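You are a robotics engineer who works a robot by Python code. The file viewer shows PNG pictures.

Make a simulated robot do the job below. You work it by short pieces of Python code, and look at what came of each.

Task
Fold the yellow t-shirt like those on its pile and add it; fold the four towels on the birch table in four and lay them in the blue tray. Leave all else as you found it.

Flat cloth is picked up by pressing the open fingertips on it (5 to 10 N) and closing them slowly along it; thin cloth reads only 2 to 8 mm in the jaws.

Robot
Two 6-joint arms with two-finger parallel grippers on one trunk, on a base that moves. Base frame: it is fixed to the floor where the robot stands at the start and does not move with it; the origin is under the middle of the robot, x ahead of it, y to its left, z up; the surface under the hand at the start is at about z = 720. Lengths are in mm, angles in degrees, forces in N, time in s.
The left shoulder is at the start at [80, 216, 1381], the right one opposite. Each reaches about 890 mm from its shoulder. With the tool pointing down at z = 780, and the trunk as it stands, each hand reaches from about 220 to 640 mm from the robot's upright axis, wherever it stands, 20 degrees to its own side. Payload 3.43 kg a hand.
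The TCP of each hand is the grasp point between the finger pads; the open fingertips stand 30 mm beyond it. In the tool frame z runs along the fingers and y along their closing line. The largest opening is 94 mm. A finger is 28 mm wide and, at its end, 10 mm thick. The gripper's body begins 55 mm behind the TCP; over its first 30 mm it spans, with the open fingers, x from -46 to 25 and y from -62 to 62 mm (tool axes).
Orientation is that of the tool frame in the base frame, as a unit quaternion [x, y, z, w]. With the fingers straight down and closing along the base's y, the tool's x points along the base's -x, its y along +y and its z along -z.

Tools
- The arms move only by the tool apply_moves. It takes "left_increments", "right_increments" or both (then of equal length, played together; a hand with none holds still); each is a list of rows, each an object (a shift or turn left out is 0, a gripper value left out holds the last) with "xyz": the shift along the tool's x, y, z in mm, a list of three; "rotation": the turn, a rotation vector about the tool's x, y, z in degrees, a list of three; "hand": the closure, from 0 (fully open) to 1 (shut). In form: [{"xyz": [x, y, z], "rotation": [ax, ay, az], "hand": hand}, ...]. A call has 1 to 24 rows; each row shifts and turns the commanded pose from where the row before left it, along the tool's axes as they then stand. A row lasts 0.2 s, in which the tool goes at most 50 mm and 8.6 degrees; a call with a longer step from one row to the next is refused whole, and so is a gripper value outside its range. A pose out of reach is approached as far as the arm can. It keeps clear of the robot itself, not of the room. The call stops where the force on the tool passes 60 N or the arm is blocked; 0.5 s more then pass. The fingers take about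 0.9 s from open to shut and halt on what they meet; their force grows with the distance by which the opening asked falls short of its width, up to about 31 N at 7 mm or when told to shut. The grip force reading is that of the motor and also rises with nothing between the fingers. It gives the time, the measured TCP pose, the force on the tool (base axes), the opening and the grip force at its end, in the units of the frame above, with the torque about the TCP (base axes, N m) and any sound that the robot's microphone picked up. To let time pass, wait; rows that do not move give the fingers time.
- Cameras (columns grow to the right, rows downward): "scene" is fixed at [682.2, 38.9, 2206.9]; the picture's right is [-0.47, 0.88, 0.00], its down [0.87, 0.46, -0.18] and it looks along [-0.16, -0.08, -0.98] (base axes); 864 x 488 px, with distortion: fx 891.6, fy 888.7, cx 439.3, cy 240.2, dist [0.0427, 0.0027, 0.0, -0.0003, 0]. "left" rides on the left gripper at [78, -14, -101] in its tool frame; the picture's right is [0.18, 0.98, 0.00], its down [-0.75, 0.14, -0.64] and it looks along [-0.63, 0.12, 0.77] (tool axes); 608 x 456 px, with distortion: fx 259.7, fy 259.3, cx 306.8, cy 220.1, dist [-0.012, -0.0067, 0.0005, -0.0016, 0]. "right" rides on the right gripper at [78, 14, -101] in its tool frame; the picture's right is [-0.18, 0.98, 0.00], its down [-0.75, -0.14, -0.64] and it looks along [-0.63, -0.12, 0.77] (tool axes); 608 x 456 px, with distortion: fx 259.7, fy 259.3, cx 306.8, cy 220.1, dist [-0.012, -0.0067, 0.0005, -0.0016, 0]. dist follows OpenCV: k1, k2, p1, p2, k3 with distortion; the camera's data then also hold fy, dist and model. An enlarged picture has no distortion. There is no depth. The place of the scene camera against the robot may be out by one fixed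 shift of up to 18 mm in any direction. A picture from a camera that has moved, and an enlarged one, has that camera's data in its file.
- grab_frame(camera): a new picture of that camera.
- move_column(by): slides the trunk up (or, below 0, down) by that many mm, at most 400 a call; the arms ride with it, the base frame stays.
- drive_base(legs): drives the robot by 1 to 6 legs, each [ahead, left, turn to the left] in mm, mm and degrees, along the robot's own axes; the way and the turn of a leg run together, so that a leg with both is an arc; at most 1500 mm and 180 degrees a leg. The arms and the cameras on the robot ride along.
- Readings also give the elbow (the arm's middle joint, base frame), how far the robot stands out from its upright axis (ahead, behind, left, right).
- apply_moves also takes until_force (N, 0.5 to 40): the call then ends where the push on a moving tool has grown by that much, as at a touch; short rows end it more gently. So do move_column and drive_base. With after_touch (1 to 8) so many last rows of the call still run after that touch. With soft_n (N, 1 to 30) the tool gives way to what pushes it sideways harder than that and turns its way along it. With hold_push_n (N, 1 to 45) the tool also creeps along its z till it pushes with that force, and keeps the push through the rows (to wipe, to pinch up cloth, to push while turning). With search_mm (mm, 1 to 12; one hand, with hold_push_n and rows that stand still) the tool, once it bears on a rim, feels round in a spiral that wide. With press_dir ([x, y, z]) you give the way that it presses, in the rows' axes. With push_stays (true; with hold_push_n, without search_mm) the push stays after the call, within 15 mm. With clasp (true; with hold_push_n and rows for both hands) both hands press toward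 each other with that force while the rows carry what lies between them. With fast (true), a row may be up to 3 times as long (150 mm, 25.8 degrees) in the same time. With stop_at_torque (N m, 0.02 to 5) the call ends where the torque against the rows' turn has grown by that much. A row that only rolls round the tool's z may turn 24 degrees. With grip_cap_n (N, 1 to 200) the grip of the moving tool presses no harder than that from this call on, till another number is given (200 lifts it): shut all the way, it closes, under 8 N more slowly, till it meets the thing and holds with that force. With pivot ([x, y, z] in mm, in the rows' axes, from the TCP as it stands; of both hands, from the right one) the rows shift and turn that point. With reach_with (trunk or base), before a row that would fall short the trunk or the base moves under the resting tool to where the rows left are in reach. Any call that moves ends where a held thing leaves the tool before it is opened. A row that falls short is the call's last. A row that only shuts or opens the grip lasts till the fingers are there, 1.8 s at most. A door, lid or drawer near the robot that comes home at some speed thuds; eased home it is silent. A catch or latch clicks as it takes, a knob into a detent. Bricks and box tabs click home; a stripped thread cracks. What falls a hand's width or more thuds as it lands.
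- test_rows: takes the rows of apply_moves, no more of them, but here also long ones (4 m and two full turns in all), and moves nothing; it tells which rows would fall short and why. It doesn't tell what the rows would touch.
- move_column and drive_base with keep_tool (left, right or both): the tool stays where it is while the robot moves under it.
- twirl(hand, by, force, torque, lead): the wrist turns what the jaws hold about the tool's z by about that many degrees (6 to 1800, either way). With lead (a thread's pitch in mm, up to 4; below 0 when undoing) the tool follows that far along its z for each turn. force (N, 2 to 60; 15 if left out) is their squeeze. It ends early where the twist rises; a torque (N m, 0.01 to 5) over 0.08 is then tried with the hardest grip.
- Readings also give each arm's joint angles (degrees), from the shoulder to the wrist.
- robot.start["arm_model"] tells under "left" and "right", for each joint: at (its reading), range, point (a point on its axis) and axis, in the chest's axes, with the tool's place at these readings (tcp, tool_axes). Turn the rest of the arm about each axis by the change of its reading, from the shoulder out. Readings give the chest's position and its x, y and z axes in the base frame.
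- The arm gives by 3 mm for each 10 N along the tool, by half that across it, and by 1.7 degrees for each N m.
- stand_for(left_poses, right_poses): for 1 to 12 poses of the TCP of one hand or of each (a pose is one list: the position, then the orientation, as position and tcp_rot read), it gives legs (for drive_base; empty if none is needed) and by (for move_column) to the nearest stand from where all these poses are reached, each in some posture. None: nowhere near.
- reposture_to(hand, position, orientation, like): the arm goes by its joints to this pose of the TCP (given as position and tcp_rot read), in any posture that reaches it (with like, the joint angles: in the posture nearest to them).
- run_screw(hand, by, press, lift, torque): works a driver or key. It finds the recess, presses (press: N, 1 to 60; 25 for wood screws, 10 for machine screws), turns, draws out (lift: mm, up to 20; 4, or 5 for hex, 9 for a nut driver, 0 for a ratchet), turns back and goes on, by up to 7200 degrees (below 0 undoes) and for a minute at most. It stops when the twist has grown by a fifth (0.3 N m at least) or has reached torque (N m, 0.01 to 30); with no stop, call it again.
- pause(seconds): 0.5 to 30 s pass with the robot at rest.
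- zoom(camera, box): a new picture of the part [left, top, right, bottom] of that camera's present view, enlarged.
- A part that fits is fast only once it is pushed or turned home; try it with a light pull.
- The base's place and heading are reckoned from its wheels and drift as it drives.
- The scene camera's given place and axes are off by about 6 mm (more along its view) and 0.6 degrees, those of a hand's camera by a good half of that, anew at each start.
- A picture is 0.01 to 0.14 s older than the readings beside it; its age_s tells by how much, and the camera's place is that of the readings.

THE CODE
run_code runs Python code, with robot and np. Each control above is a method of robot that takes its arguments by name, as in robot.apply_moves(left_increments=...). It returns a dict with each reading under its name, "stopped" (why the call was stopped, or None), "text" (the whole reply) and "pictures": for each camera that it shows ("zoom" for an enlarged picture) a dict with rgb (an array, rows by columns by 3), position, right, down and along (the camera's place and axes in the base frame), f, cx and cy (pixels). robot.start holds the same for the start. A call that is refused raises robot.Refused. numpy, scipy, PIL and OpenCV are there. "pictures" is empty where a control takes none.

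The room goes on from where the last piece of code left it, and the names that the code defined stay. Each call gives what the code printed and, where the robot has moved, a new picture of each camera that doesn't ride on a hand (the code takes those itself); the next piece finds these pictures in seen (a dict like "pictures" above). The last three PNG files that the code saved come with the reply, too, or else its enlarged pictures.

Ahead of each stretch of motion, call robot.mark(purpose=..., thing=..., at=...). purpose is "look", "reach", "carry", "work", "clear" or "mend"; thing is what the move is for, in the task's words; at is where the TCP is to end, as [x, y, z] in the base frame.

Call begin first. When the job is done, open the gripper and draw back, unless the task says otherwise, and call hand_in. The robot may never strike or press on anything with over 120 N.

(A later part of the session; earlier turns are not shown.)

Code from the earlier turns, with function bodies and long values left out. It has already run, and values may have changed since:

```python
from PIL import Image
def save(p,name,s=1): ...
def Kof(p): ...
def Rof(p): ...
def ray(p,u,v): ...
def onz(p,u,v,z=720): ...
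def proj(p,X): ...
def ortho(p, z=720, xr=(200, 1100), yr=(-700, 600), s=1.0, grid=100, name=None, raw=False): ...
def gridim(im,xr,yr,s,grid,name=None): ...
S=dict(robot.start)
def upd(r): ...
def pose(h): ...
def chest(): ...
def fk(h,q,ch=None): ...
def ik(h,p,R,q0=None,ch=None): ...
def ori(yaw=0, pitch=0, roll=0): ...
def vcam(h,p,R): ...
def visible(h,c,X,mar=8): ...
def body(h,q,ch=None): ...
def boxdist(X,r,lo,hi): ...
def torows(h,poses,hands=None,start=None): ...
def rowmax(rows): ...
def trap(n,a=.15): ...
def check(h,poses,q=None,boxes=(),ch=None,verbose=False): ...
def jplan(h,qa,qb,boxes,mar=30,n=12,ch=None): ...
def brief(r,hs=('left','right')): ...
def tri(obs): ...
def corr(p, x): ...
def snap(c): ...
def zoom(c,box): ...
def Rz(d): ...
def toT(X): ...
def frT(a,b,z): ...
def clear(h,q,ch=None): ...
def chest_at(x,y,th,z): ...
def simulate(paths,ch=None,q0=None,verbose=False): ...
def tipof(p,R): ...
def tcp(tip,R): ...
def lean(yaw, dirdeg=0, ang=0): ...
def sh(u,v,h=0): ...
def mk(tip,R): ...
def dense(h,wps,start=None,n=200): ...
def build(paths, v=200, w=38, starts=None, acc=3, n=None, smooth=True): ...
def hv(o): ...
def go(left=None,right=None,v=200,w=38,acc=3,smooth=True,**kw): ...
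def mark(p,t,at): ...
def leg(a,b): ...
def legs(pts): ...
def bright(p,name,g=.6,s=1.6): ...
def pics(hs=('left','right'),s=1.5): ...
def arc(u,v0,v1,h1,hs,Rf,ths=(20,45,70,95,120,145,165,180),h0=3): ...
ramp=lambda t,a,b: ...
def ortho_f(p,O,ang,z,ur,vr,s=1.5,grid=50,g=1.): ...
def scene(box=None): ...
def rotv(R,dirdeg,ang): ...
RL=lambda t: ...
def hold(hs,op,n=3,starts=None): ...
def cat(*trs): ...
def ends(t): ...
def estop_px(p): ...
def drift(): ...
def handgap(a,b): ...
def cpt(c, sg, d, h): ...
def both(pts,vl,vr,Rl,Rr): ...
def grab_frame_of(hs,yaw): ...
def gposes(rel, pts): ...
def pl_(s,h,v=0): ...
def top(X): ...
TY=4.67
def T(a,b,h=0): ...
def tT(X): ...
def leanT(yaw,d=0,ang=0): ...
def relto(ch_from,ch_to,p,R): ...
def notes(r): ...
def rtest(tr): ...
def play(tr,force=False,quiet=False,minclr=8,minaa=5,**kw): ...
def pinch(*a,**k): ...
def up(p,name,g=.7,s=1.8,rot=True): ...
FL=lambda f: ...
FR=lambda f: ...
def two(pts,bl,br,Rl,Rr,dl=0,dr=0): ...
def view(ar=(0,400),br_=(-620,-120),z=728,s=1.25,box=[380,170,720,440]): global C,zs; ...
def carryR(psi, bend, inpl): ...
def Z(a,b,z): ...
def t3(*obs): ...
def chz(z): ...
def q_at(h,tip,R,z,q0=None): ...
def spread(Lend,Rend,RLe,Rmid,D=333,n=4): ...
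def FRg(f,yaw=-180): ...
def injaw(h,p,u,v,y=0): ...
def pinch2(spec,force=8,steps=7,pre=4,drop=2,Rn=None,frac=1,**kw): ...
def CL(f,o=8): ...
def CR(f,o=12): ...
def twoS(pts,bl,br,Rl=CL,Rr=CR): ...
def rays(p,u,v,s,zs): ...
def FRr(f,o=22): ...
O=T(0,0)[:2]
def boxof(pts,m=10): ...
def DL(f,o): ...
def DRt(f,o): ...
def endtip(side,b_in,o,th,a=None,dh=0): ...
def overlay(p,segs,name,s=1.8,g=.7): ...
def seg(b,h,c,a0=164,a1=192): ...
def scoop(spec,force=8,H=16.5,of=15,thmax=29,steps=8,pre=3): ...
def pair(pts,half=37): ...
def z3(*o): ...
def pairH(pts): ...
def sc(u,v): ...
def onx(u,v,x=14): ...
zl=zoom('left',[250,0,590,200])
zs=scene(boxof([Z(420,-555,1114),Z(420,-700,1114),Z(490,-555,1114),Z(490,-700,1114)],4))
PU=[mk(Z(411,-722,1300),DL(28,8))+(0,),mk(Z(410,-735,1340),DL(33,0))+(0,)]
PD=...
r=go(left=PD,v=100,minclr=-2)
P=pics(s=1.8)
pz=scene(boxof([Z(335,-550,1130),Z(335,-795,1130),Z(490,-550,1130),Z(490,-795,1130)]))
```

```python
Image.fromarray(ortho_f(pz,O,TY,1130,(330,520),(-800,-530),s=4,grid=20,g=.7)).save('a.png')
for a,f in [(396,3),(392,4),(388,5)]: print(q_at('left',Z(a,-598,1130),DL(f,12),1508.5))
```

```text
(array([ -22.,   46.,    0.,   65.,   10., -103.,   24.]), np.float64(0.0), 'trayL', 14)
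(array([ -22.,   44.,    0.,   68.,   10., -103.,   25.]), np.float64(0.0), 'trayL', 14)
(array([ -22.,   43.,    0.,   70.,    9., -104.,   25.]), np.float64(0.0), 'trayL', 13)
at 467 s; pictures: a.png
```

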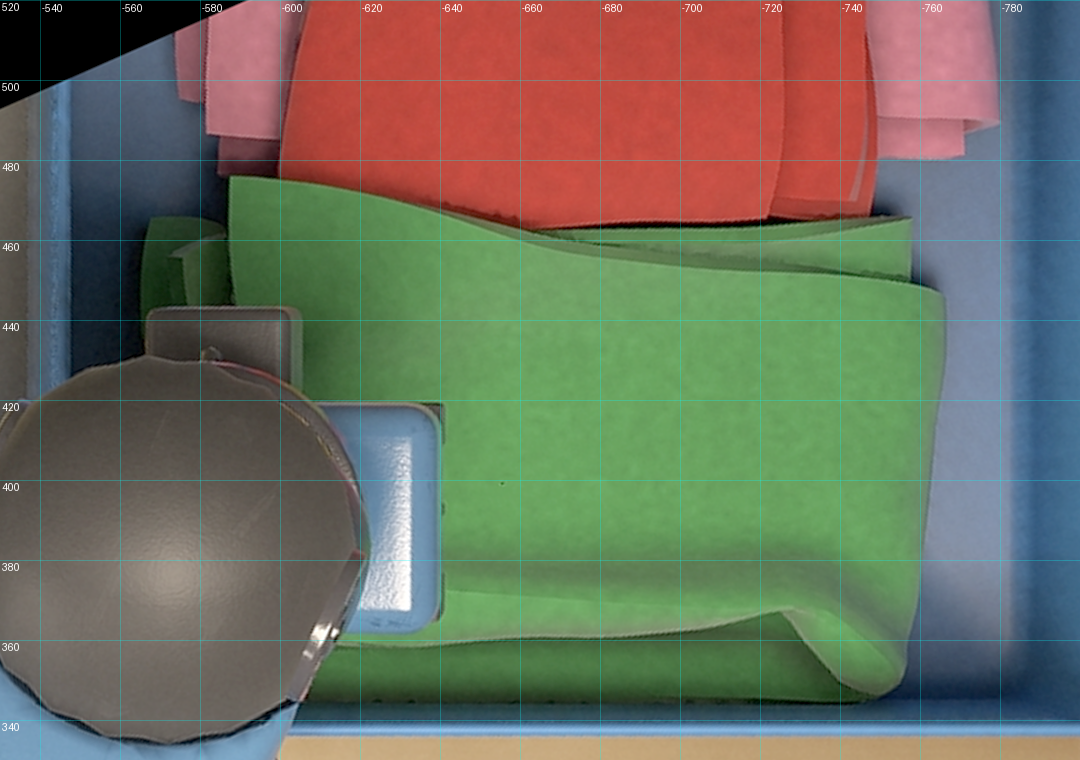

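```python
t1=build({'left':[mk(Z(400,-597,1129),DL(2,12))+(0,)]},40,30,acc=1)
t2=build({'left':[mk(Z(400,-598,1130),DL(2,11))+(24,),mk(Z(400,-599,1132),DL(2,10))+(44,),mk(Z(400,-599,1136),DL(2,9))+(44,)]},9,30,starts=ends(t1),acc=1)
t3_=build({'left':[mk(Z(402,-596,1165),DL(5,8))+(44,),mk(Z(398,-575,1220),DL(16,8))+(44,),mk(Z(375,-520,1255),DL(28,10))+(44,)]},130,34,starts=ends(t2))
print([len(t['left']) for t in(t1,t2,t3_)])
mark('clear','green towel',t3_['left'][-1][0])
r=play(cat(t1,t2,t3_),minclr=0);brief(r,('left',))
P=pics(s=1.8);up(P['left'],'b.png',g=.7)
pz=scene(boxof([Z(335,-550,1130),Z(335,-795,1130),Z(490,-550,1130),Z(490,-795,1130)]));up(pz,'c.png',g=.75,s=1.3)
Image.fromarray(ortho_f(pz,O,TY,1130,(330,520),(-800,-530),s=4,grid=20,g=.7)).save('a.png')
```

```text
[2, 6, 9]
{'left': (0.0, 7.9, (11, 'trayL', 11))} arms 193 rows 17
t 470.5 stopped None
  left [ 644.2  -24.1 1281.9] F [0.5, 1.0, 2.0] open 44.2 g 0.0 q [ -19.1   35.     0.   107.2    0.5 -112.9   17.2]
  chest [37.9, -102.0, 1508.5]
at 470 s; pictures: scene, b.png, c.png, a.png
```

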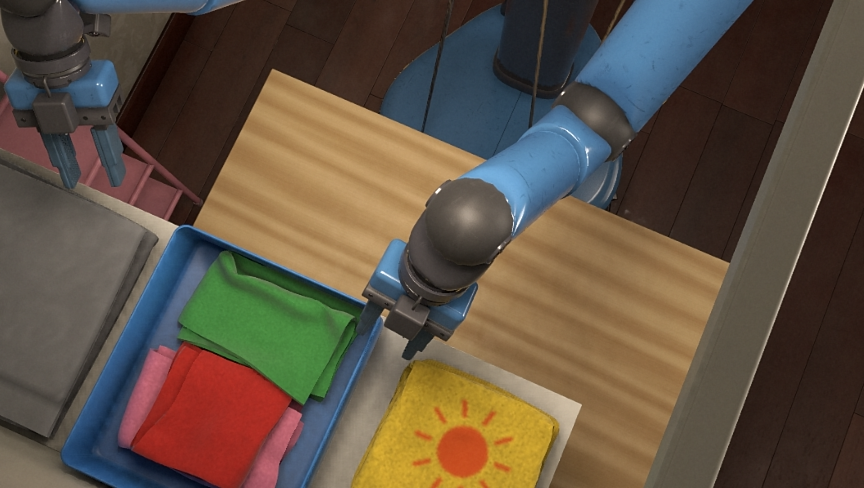

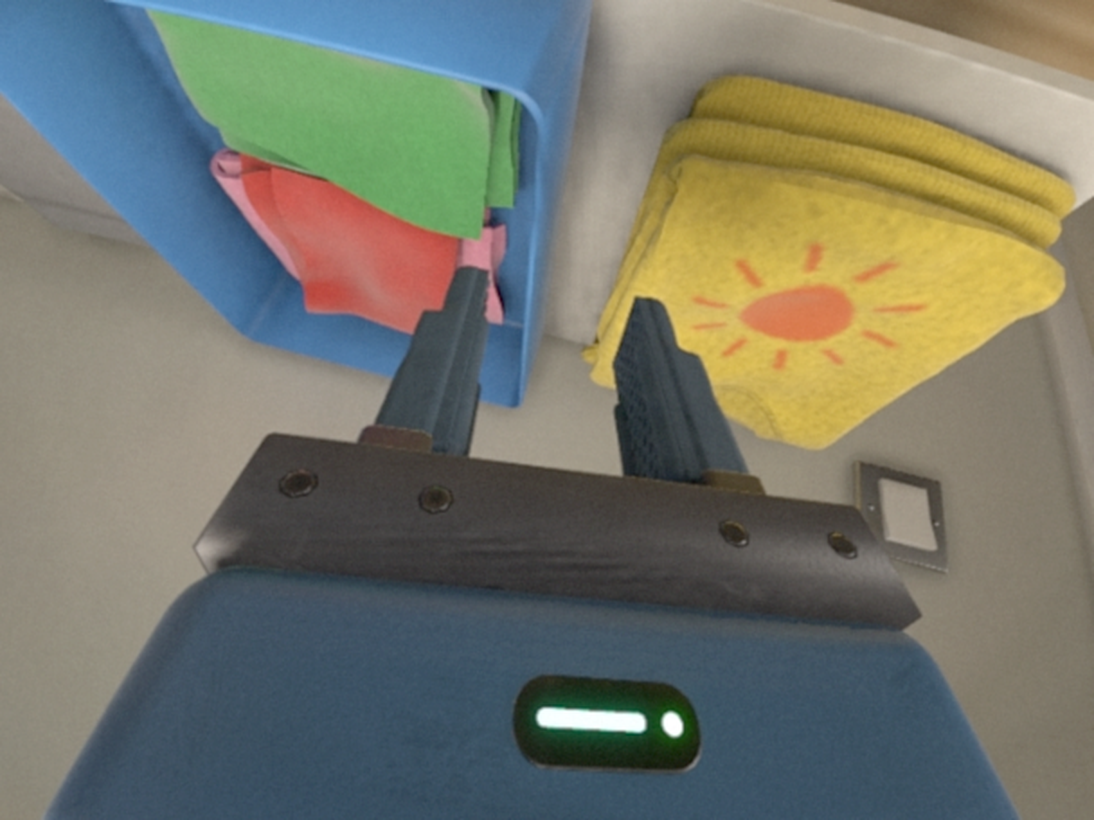

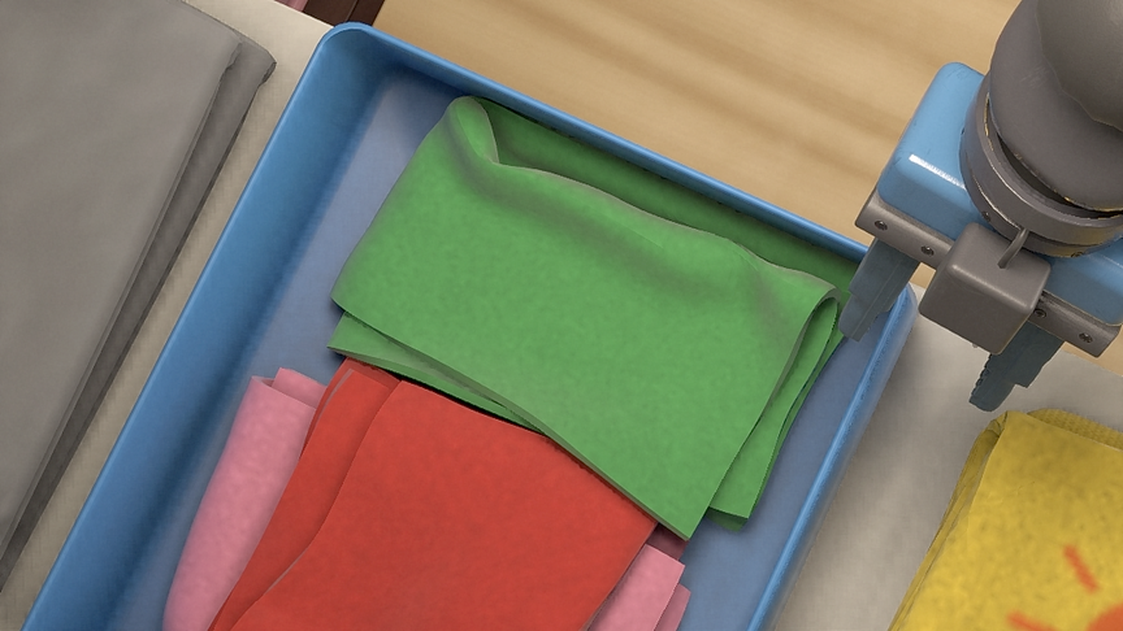

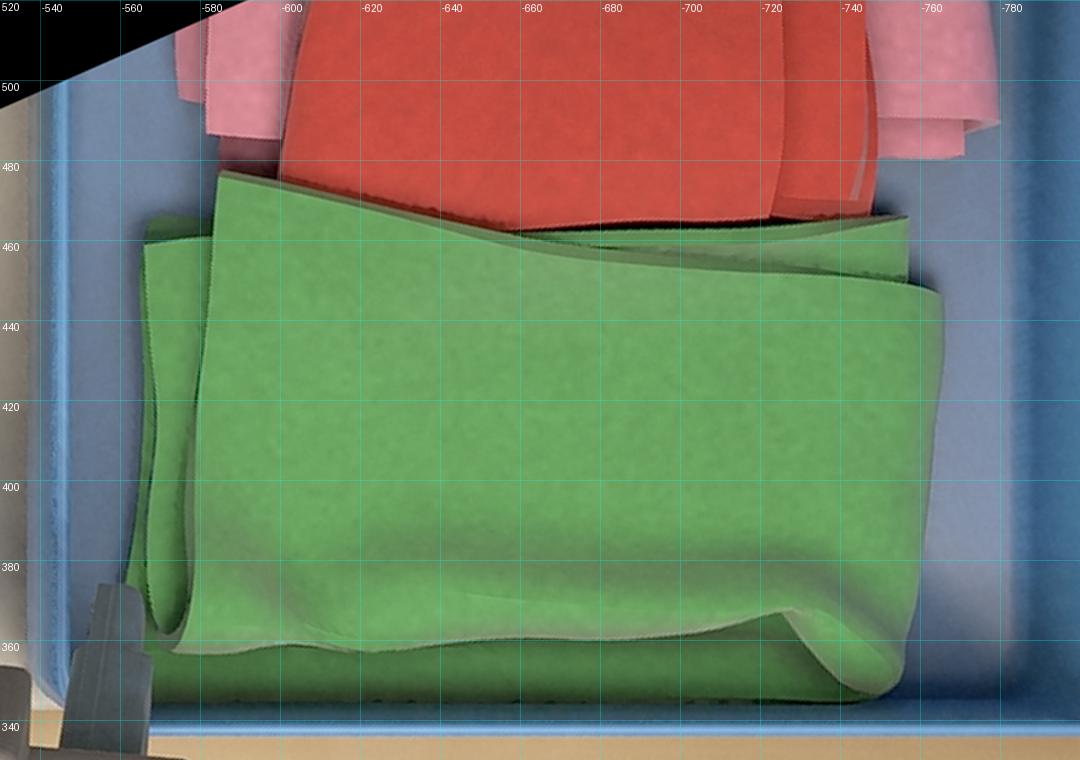

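```python
am=robot.start['arm_model']['right'];print(am['range'])
RA=rotv(leanT(-95),TY,18)
LA=leanT(-60,-55,42)
PR=[mk(Z(265,-860,1222),rotv(leanT(-15,90,8),TY,36))+(38,),mk(Z(228,-810,1150),rotv(leanT(-55),TY,27))+(38,),mk(Z(228,-760,1078),RA)+(38,)]
PL=[mk(Z(275,-470,1235),rotv(leanT(-20,-80,15),TY,34))+(48,),mk(Z(205,-420,1165),rotv(leanT(-42,-80,24),TY,28))+(48,),mk(Z(175,-385,1085),LA)+(48,)]
trA=build({'left':PL,'right':PR},230,38);rep,aa,qs=simulate(trA);print(rep,aa,qs,len(trA['left']),rtest(trA))
for zc in (1235,1250):
  for tip,R in [(T(228,-760,84+zc-1235),RA),(T(330,-745,65),leanT(-120,-20,12)),(T(425,-745,50),leanT(-135,-45,8)),(T(455,-772,4),leanT(-135,-45,8))]:
    print(zc,q_at('right',tip,R,zc,qs['right']))
print(q_at('left',T(175,-385,91),LA,1235,qs['left']))
```

```text
[[-107.0, 107.0], [-66.0, 124.0], [0.0, 0.0], [2.0, 147.0], [-164.0, 164.0], [-115.0, 115.0], [-172.0, 172.0]]
{'left': {'err': np.float64(0.0), 'dq': np.float64(6.3), 'clr': (56, 'trayF', 1)}, 'right': {'err': np.float64(0.0), 'dq': np.float64(8.8), 'clr': (69, 'trayF', 17)}} 235 {'left': array([ 16. , -11.3,   0. , 128.7,  39.7, -98.5, -62.9]), 'right': array([  -0.1,    1.4,    0. ,  124.1,    0. , -107.5,   94.9])} 18 every row is in reach
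1235 (array([  -0.,    1.,    0.,  124.,    0., -107.,   95.]), np.float64(0.0), 'table', 127)
1235 (array([  -4.,   19.,    0.,   97.,   -5., -106.,  122.]), np.float64(0.0), 'shelf', 40)
1235 (array([ -4.,  39.,   0.,  63.,  -6., -96., 138.]), np.float64(0.0), 'shelf', 32)
1235 (array([ -1.,  46.,   0.,  40.,  -6., -81., 137.]), np.float64(0.0), 'table', 72)
1250 (array([  -0.,    1.,    0.,  124.,    0., -107.,   95.]), np.float64(0.0), 'shelf', 140)
1250 (array([  -4.,   19.,    0.,   96.,   -5., -103.,  122.]), np.float64(0.0), 'shelf', 40)
1250 (array([ -4.,  38.,   0.,  61.,  -6., -94., 138.]), np.float64(0.0), 'shelf', 32)
1250 (array([ -1.,  47.,   0.,  36.,  -6., -77., 137.]), np.float64(0.0), 'shelf', 71)
(array([ 16., -11.,   0., 129.,  40., -98., -63.]), np.float64(0.0), 'table', 112)
at 470 s; pictures: scene
```

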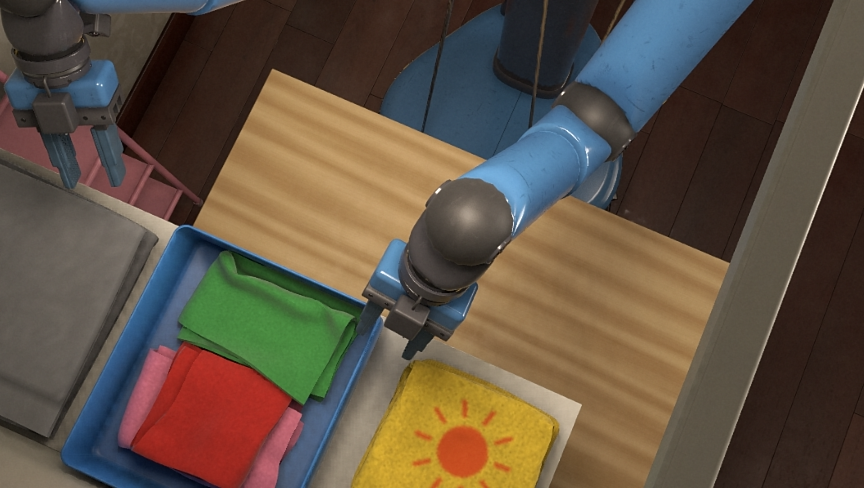

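```python
mark('reach','orange towel',tcp(T(425,-745,50),leanT(-135,-45,8)))
r=play(trA)
r=upd(robot.move_column(by=float(1237-S['chest position'][2])));notes(r);brief(r)
PO=pics(s=1.8)
```

```text
{'left': (0.0, 6.3, (56, 'trayF', 1)), 'right': (0.0, 8.8, (69, 'trayF', 17))} arms 235 rows 18
t 478.4 stopped None
  left [436.5 105.3 835.4] F [-1.1, 2.6, 1.5] open 48.2 g 0.0 q [ 15.7 -11.3   0.  128.6  39.5 -98.1 -62.9]
  right [ 521.8 -279.8  835.2] F [0.8, -1.0, 0.8] open 37.8 g 0.0 q [  -0.2    1.2    0.   124.3   -0.3 -107.3   94.8]
  chest [37.6, -102.0, 1237.5]
at 478 s; pictures: scene, a.png, b.png
```

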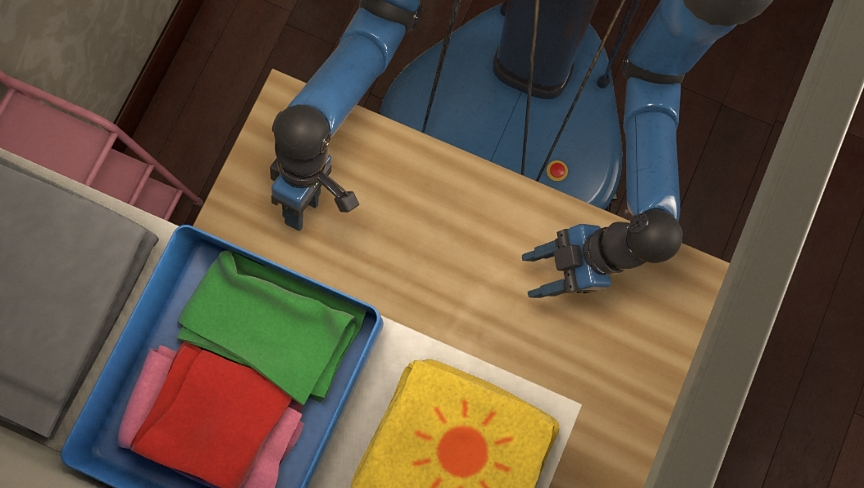

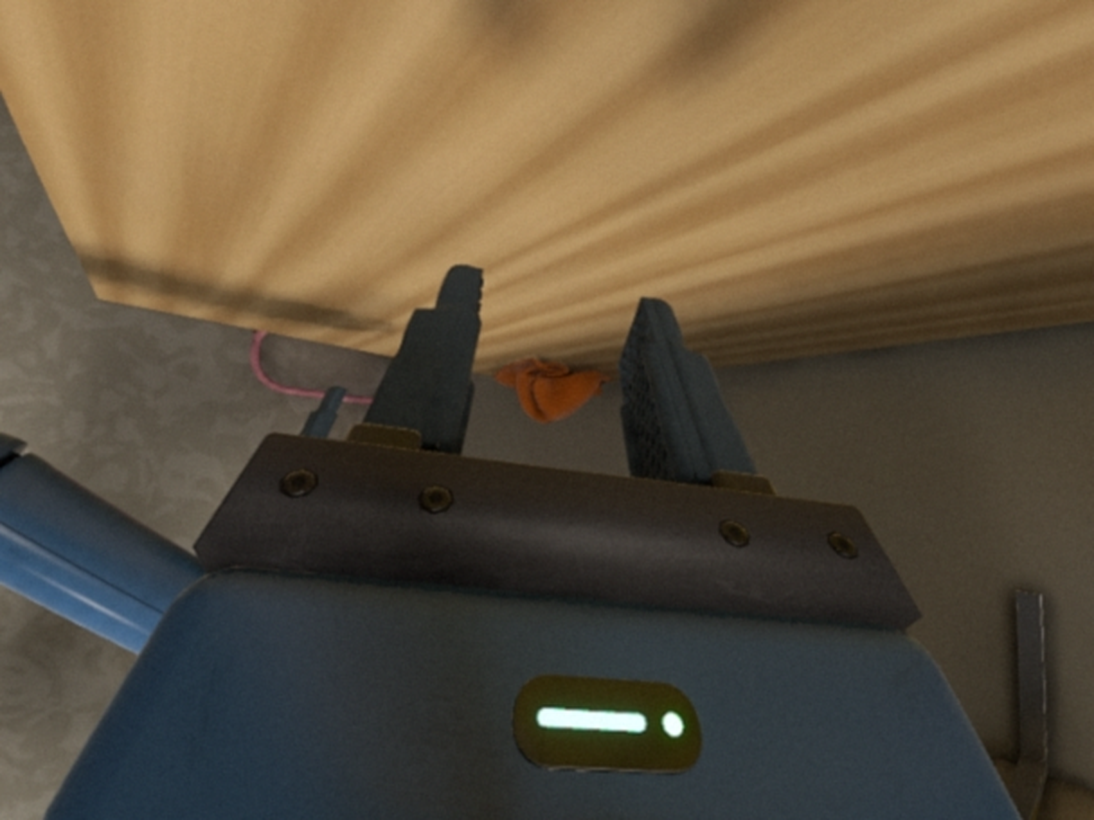

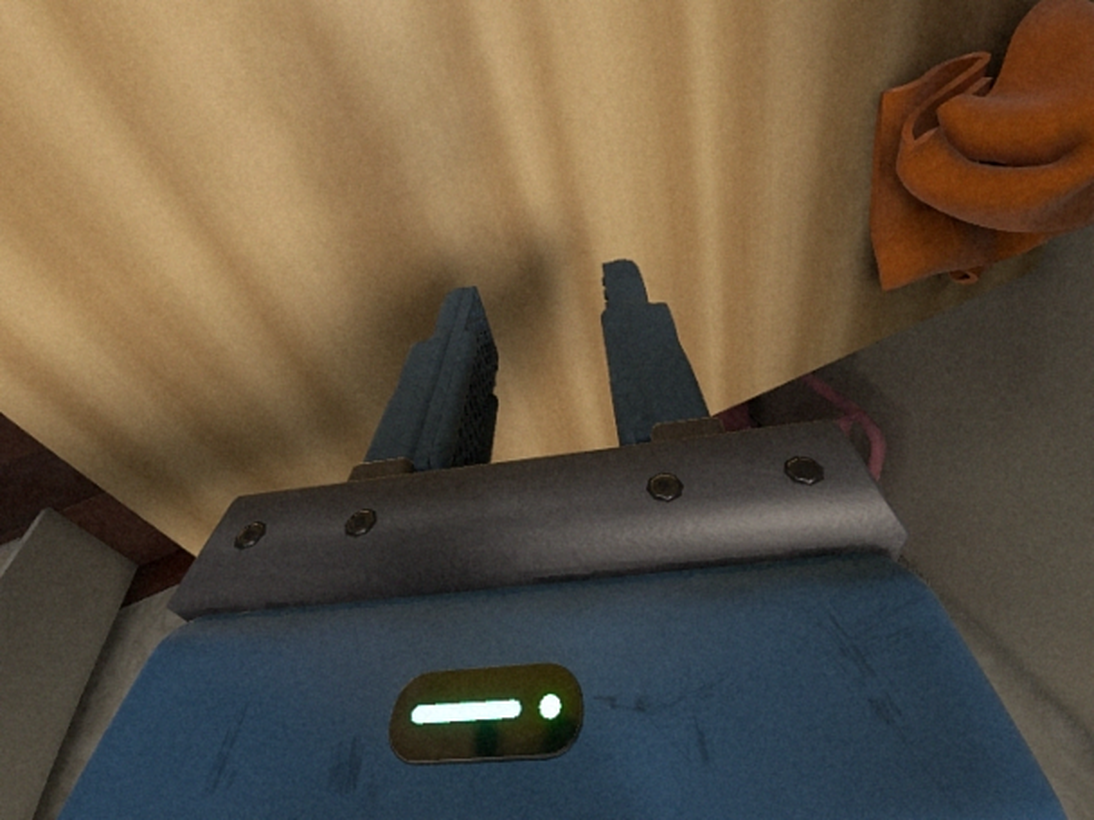

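```python
zr=zoom('right',[440,0,608,170]);up(zr,'a.png',g=.6,s=1.8)
zl=zoom('left',[265,175,355,245]);up(zl,'b.png',g=.6,s=1.8)
print(rays(PO['right'],882,92,1.8,[722]),rays(PO['right'],883,290,1.8,[722]),rays(PO['right'],870,225,1.8,[722]))
```

```text
[array([ 443., -761.,  722.])] [array([ 468., -889.,  722.])] [array([ 448., -835.,  722.])]
at 478 s; pictures: a.png, b.png
```

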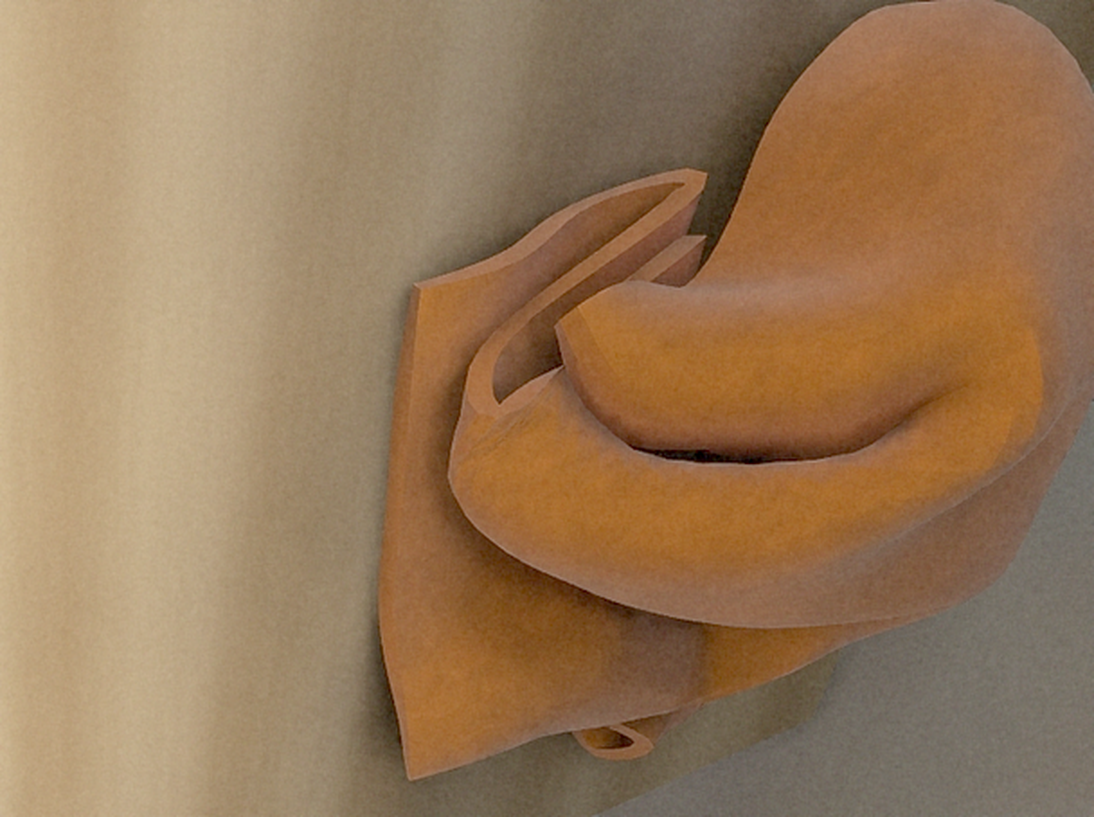

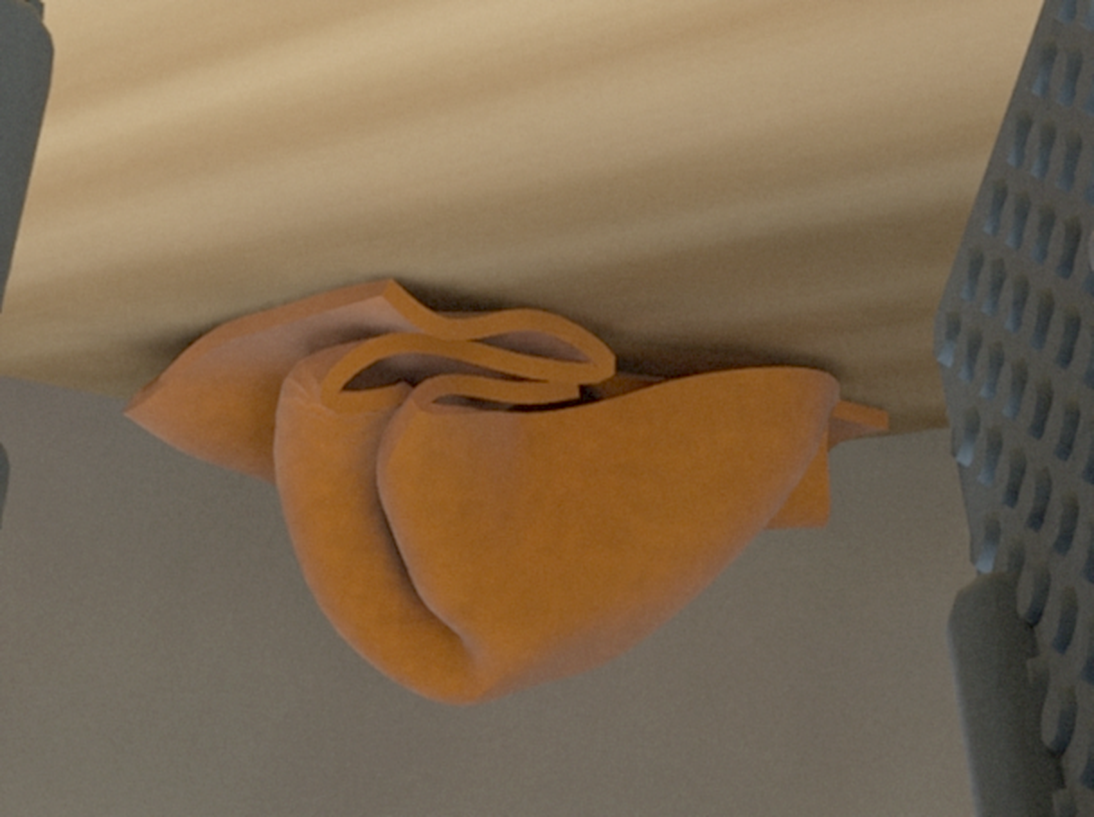

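```python
for nm,a,b in [('corner',(414,284),(392,279)),('corner top',(421,290),(386,297)),('pleat inner',(499,403),(337,393)),('fold1 inner',(686,184),(589,361)),('second corner?',(704,236),(579,386)),('far fold corner',(409,779),(124,413)),('pleat2',(557,324),(415,400))]:
    print(nm,t3((zr,*a,1.8),(zl,*b,1.8)))
Image.fromarray(ortho_f(zr,O,TY,724,(410,560),(-900,-720),s=5,grid=20,g=.6)).save('a.png')
```

```text
corner (array([ 444.9, -761.2,    1. ]), [1.2, 1.2])
corner top (array([ 443.5, -761.5,    4.7]), [1.6, 1.6])
pleat inner (array([ 449.1, -783.4,   21.8]), [1.0, 1.0])
fold1 inner (array([ 498.9, -759.9,    9.9]), [0.1, 0.1])
second corner? (array([ 504.9, -770.5,   12.8]), [0.5, 0.5])
far fold corner (array([ 454.4, -877.5,   15.2]), [1.5, 1.5])
pleat2 (array([ 460.5, -772. ,   22.1]), [1.7, 1.7])
at 478 s; pictures: a.png
```

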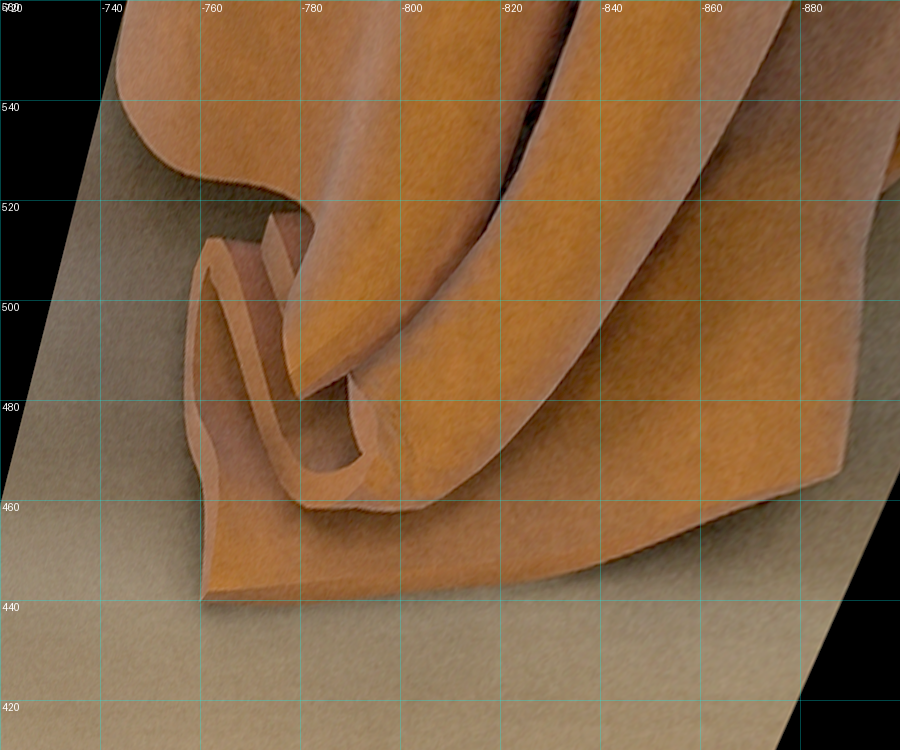

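```python
RP=leanT(-77,13,10)
PR=[mk(T(340,-815,68),leanT(-84,5,15))+(38,),mk(T(432,-854,46),RP)+(38,)]
mark('reach','orange towel',PR[-1][0])
r=go(right=PR,v=190);brief(r,('right',))
P=pics(s=1.8);up(P['right'],'b.png',g=.6)
Image.fromarray(ortho_f(P['right'],O,TY,728,(400,560),(-920,-740),s=5,grid=20,g=.6)).save('a.png')
```

```text
{'right': (0.0, 11.0, (28, 'shelf', 5))} arms 252 rows 9
t 480.6 stopped None
  right [ 737.7 -358.1  794.3] F [-0.7, -0.3, -0.1] open 37.8 g 0.0 q [ 10.4  38.3   0.   62.    4.1 -91.4  67.1]
  chest [38.1, -102.0, 1237.4]
at 481 s; pictures: scene, b.png, a.png
```

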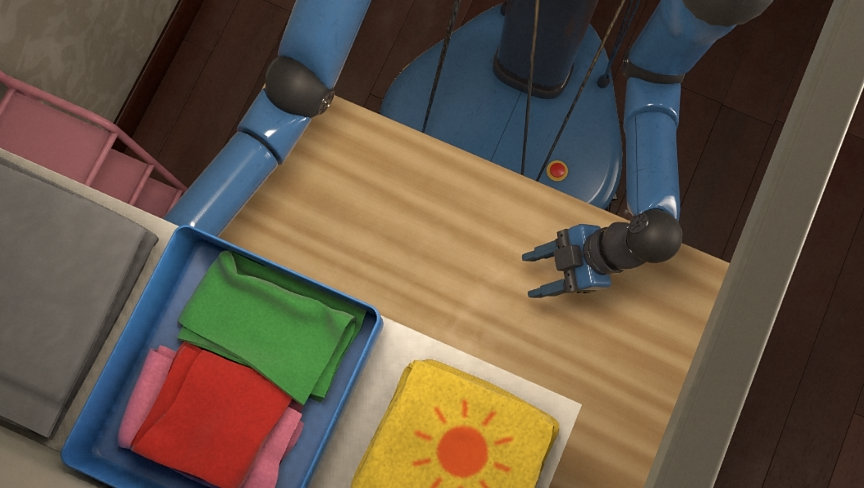

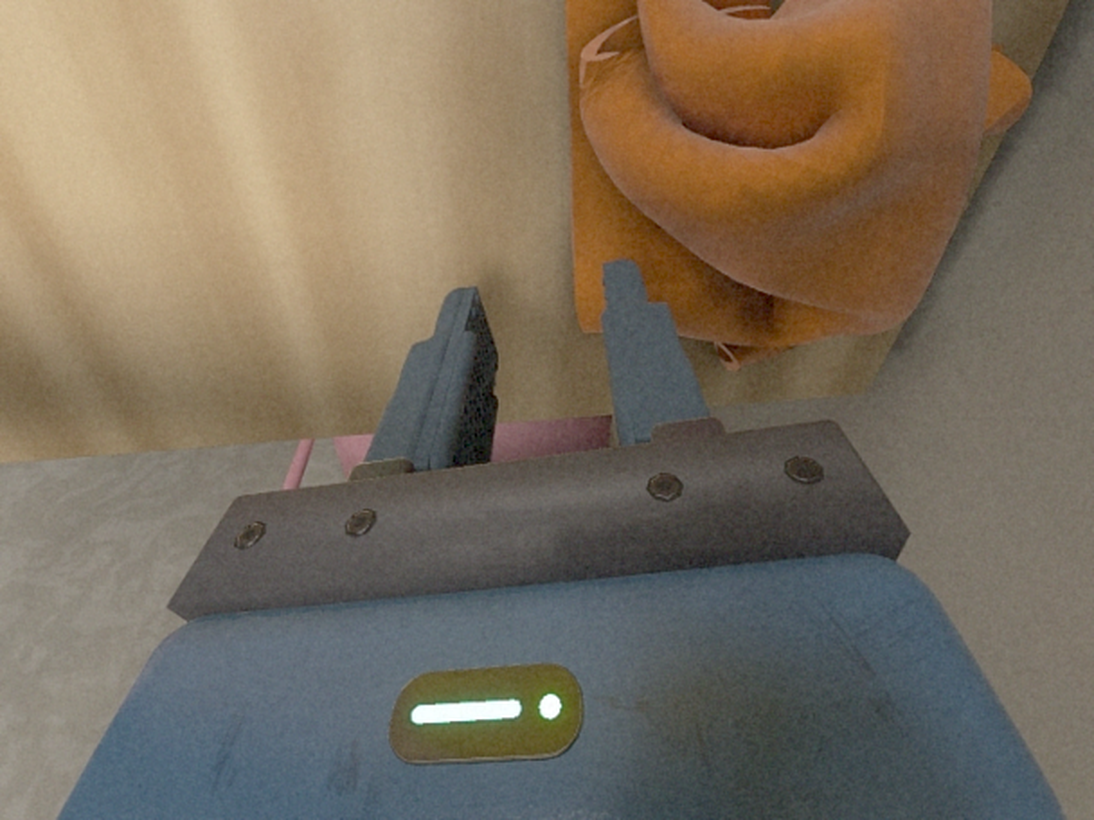

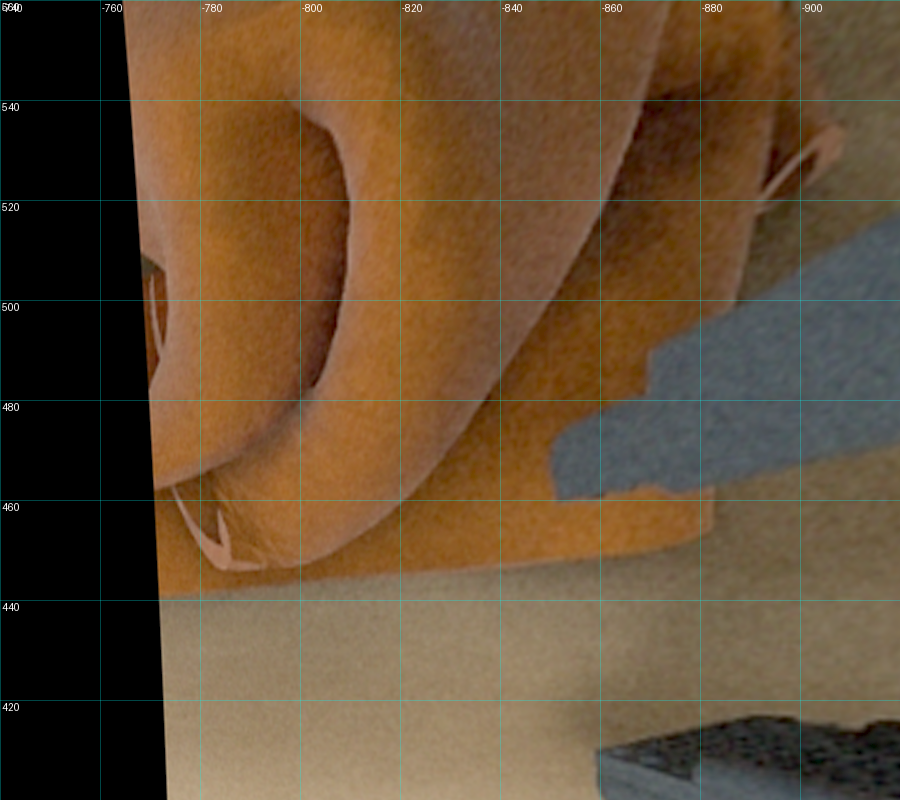

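```python
RP=leanT(-82,8,10)
PR=[mk(T(450,-851,28),RP)+(38,),mk(T(454,-850,9),RP)+(38,)]
mark('reach','orange towel',PR[-1][0])
r=go(right=PR,v=70);brief(r,('right',))
d=T(np.cos(np.radians(8)),np.sin(np.radians(8)))-T(0,0)
r=pinch2({'right':d},force=8,drop=2.5);brief(r,('right',));print(tT(tipof(*pose('right'))))
P=pics(s=1.8);up(P['right'],'b.png',g=.6)
zl=zoom('left',[255,170,365,250]);up(zl,'a.png',g=.6,s=1.8)
```

```text
{'right': (0.0, 3.9, (40, 'shelf', 0))} arms 321 rows 6
t 482.2 stopped None
  right [ 759.7 -350.9  758.9] F [-0.2, -0.9, 1.0] open 37.8 g 0.0 q [  9.1  43.    0.   47.1   3.  -80.3  72.1]
  chest [37.9, -102.0, 1237.4]
t 485.3 stopped None
  right [ 775.7 -347.2  754.5] F [-0.7, 1.3, 7.0] open 2.8 g 31.1 q [  8.8  48.3   0.   36.1   3.2 -74.5  72.2]
  chest [37.1, -101.7, 1237.4]
[ 471.  -847.2    5. ]
at 485 s; pictures: scene, b.png, a.png
```

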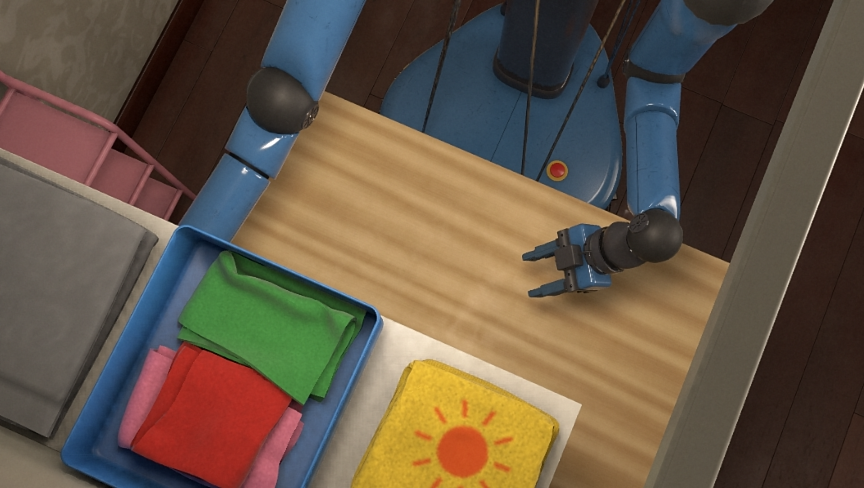

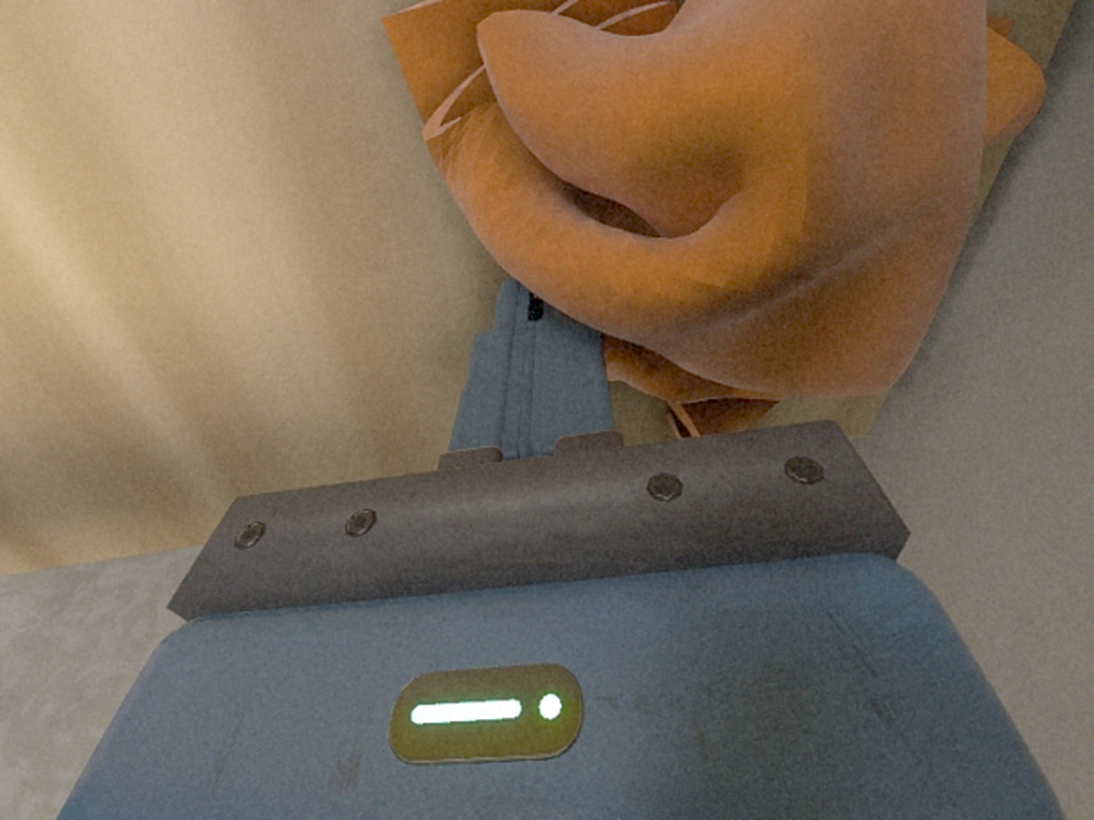

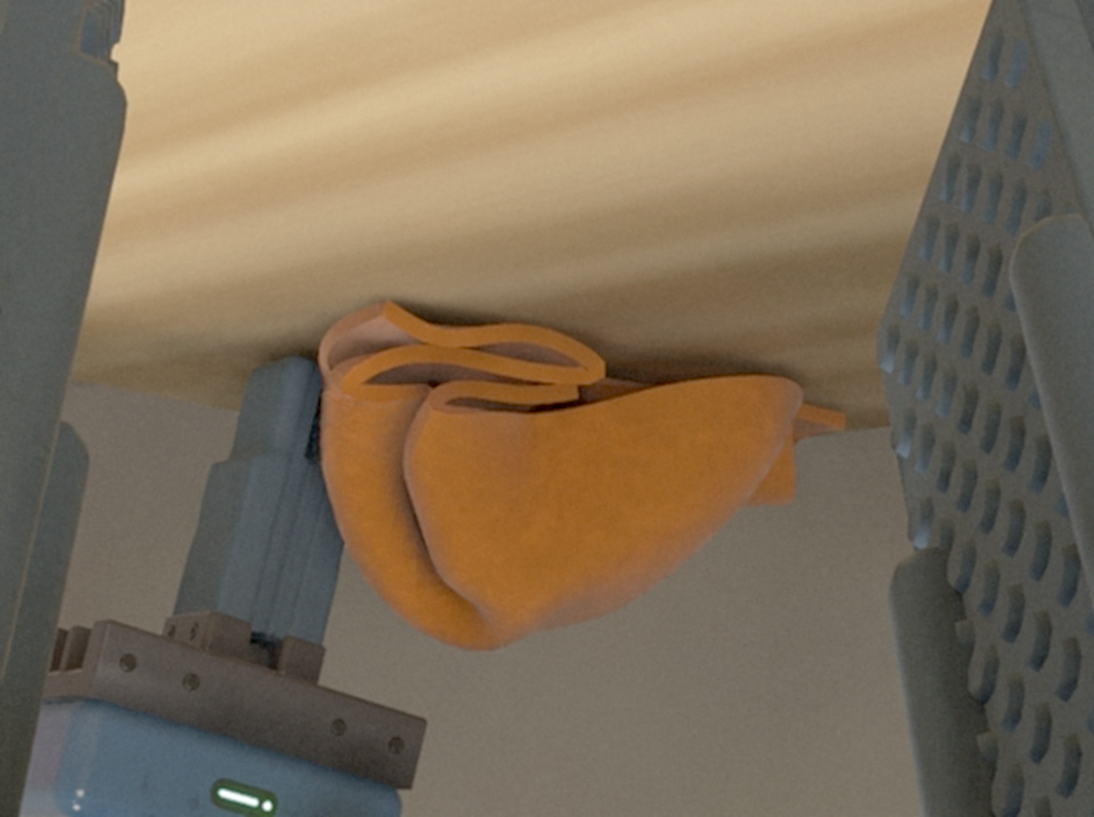

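```python
LB=leanT(-70,-70,58)
PR=[mk(T(445,-836,32),leanT(-84,6,11))+(0,),mk(T(335,-780,58),leanT(-88,2,13))+(0,),mk(T(225,-690,76),leanT(-90,0,17))+(0,)]
Lp=pose('left');tl=tT(tipof(*Lp))
PL=[mk(T(176,-392,91),leanT(-61,-57,44))+(48,),mk(T(178,-415,87),leanT(-65,-63,51))+(48,),mk(T(180,-445,80),LB)+(48,)]
mark('carry','orange towel',PR[-1][0]+[0,0,271])
r=go(left=PL,right=PR,v=170)
r=upd(robot.move_column(by=float(1509-S['chest position'][2])));notes(r);brief(r)
P=pics(s=1.8);up(P['right'],'b.png',g=.7);up(P['left'],'a.png',g=.7)
ps=scene(boxof([T(120,-520,300),T(120,-800,300),T(330,-520,300),T(330,-800,300)]));up(ps,'c.png',g=.8,s=1.3)
```

```text
{'left': (0.0, 2.1, (57, 'table', 11)), 'right': (0.0, 12.1, (36, 'shelf', 4))} arms 147 rows 12
t 491.9 stopped None
  left [ 448.    54.  1086.6] F [1.2, 3.4, 2.6] open 48.2 g 0.0 q [ 14.2  -9.9   0.  115.4  57.8 -93.2 -73.8]
  right [ 513.5 -210.3 1091.9] F [-0.6, -0.3, -0.9] open 2.8 g 31.4 q [ -12.2    1.5    0.   121.2   -3.9 -106.1  100.8]
  chest [37.4, -102.1, 1508.9]
at 494 s; pictures: scene, b.png, a.png, c.png
```

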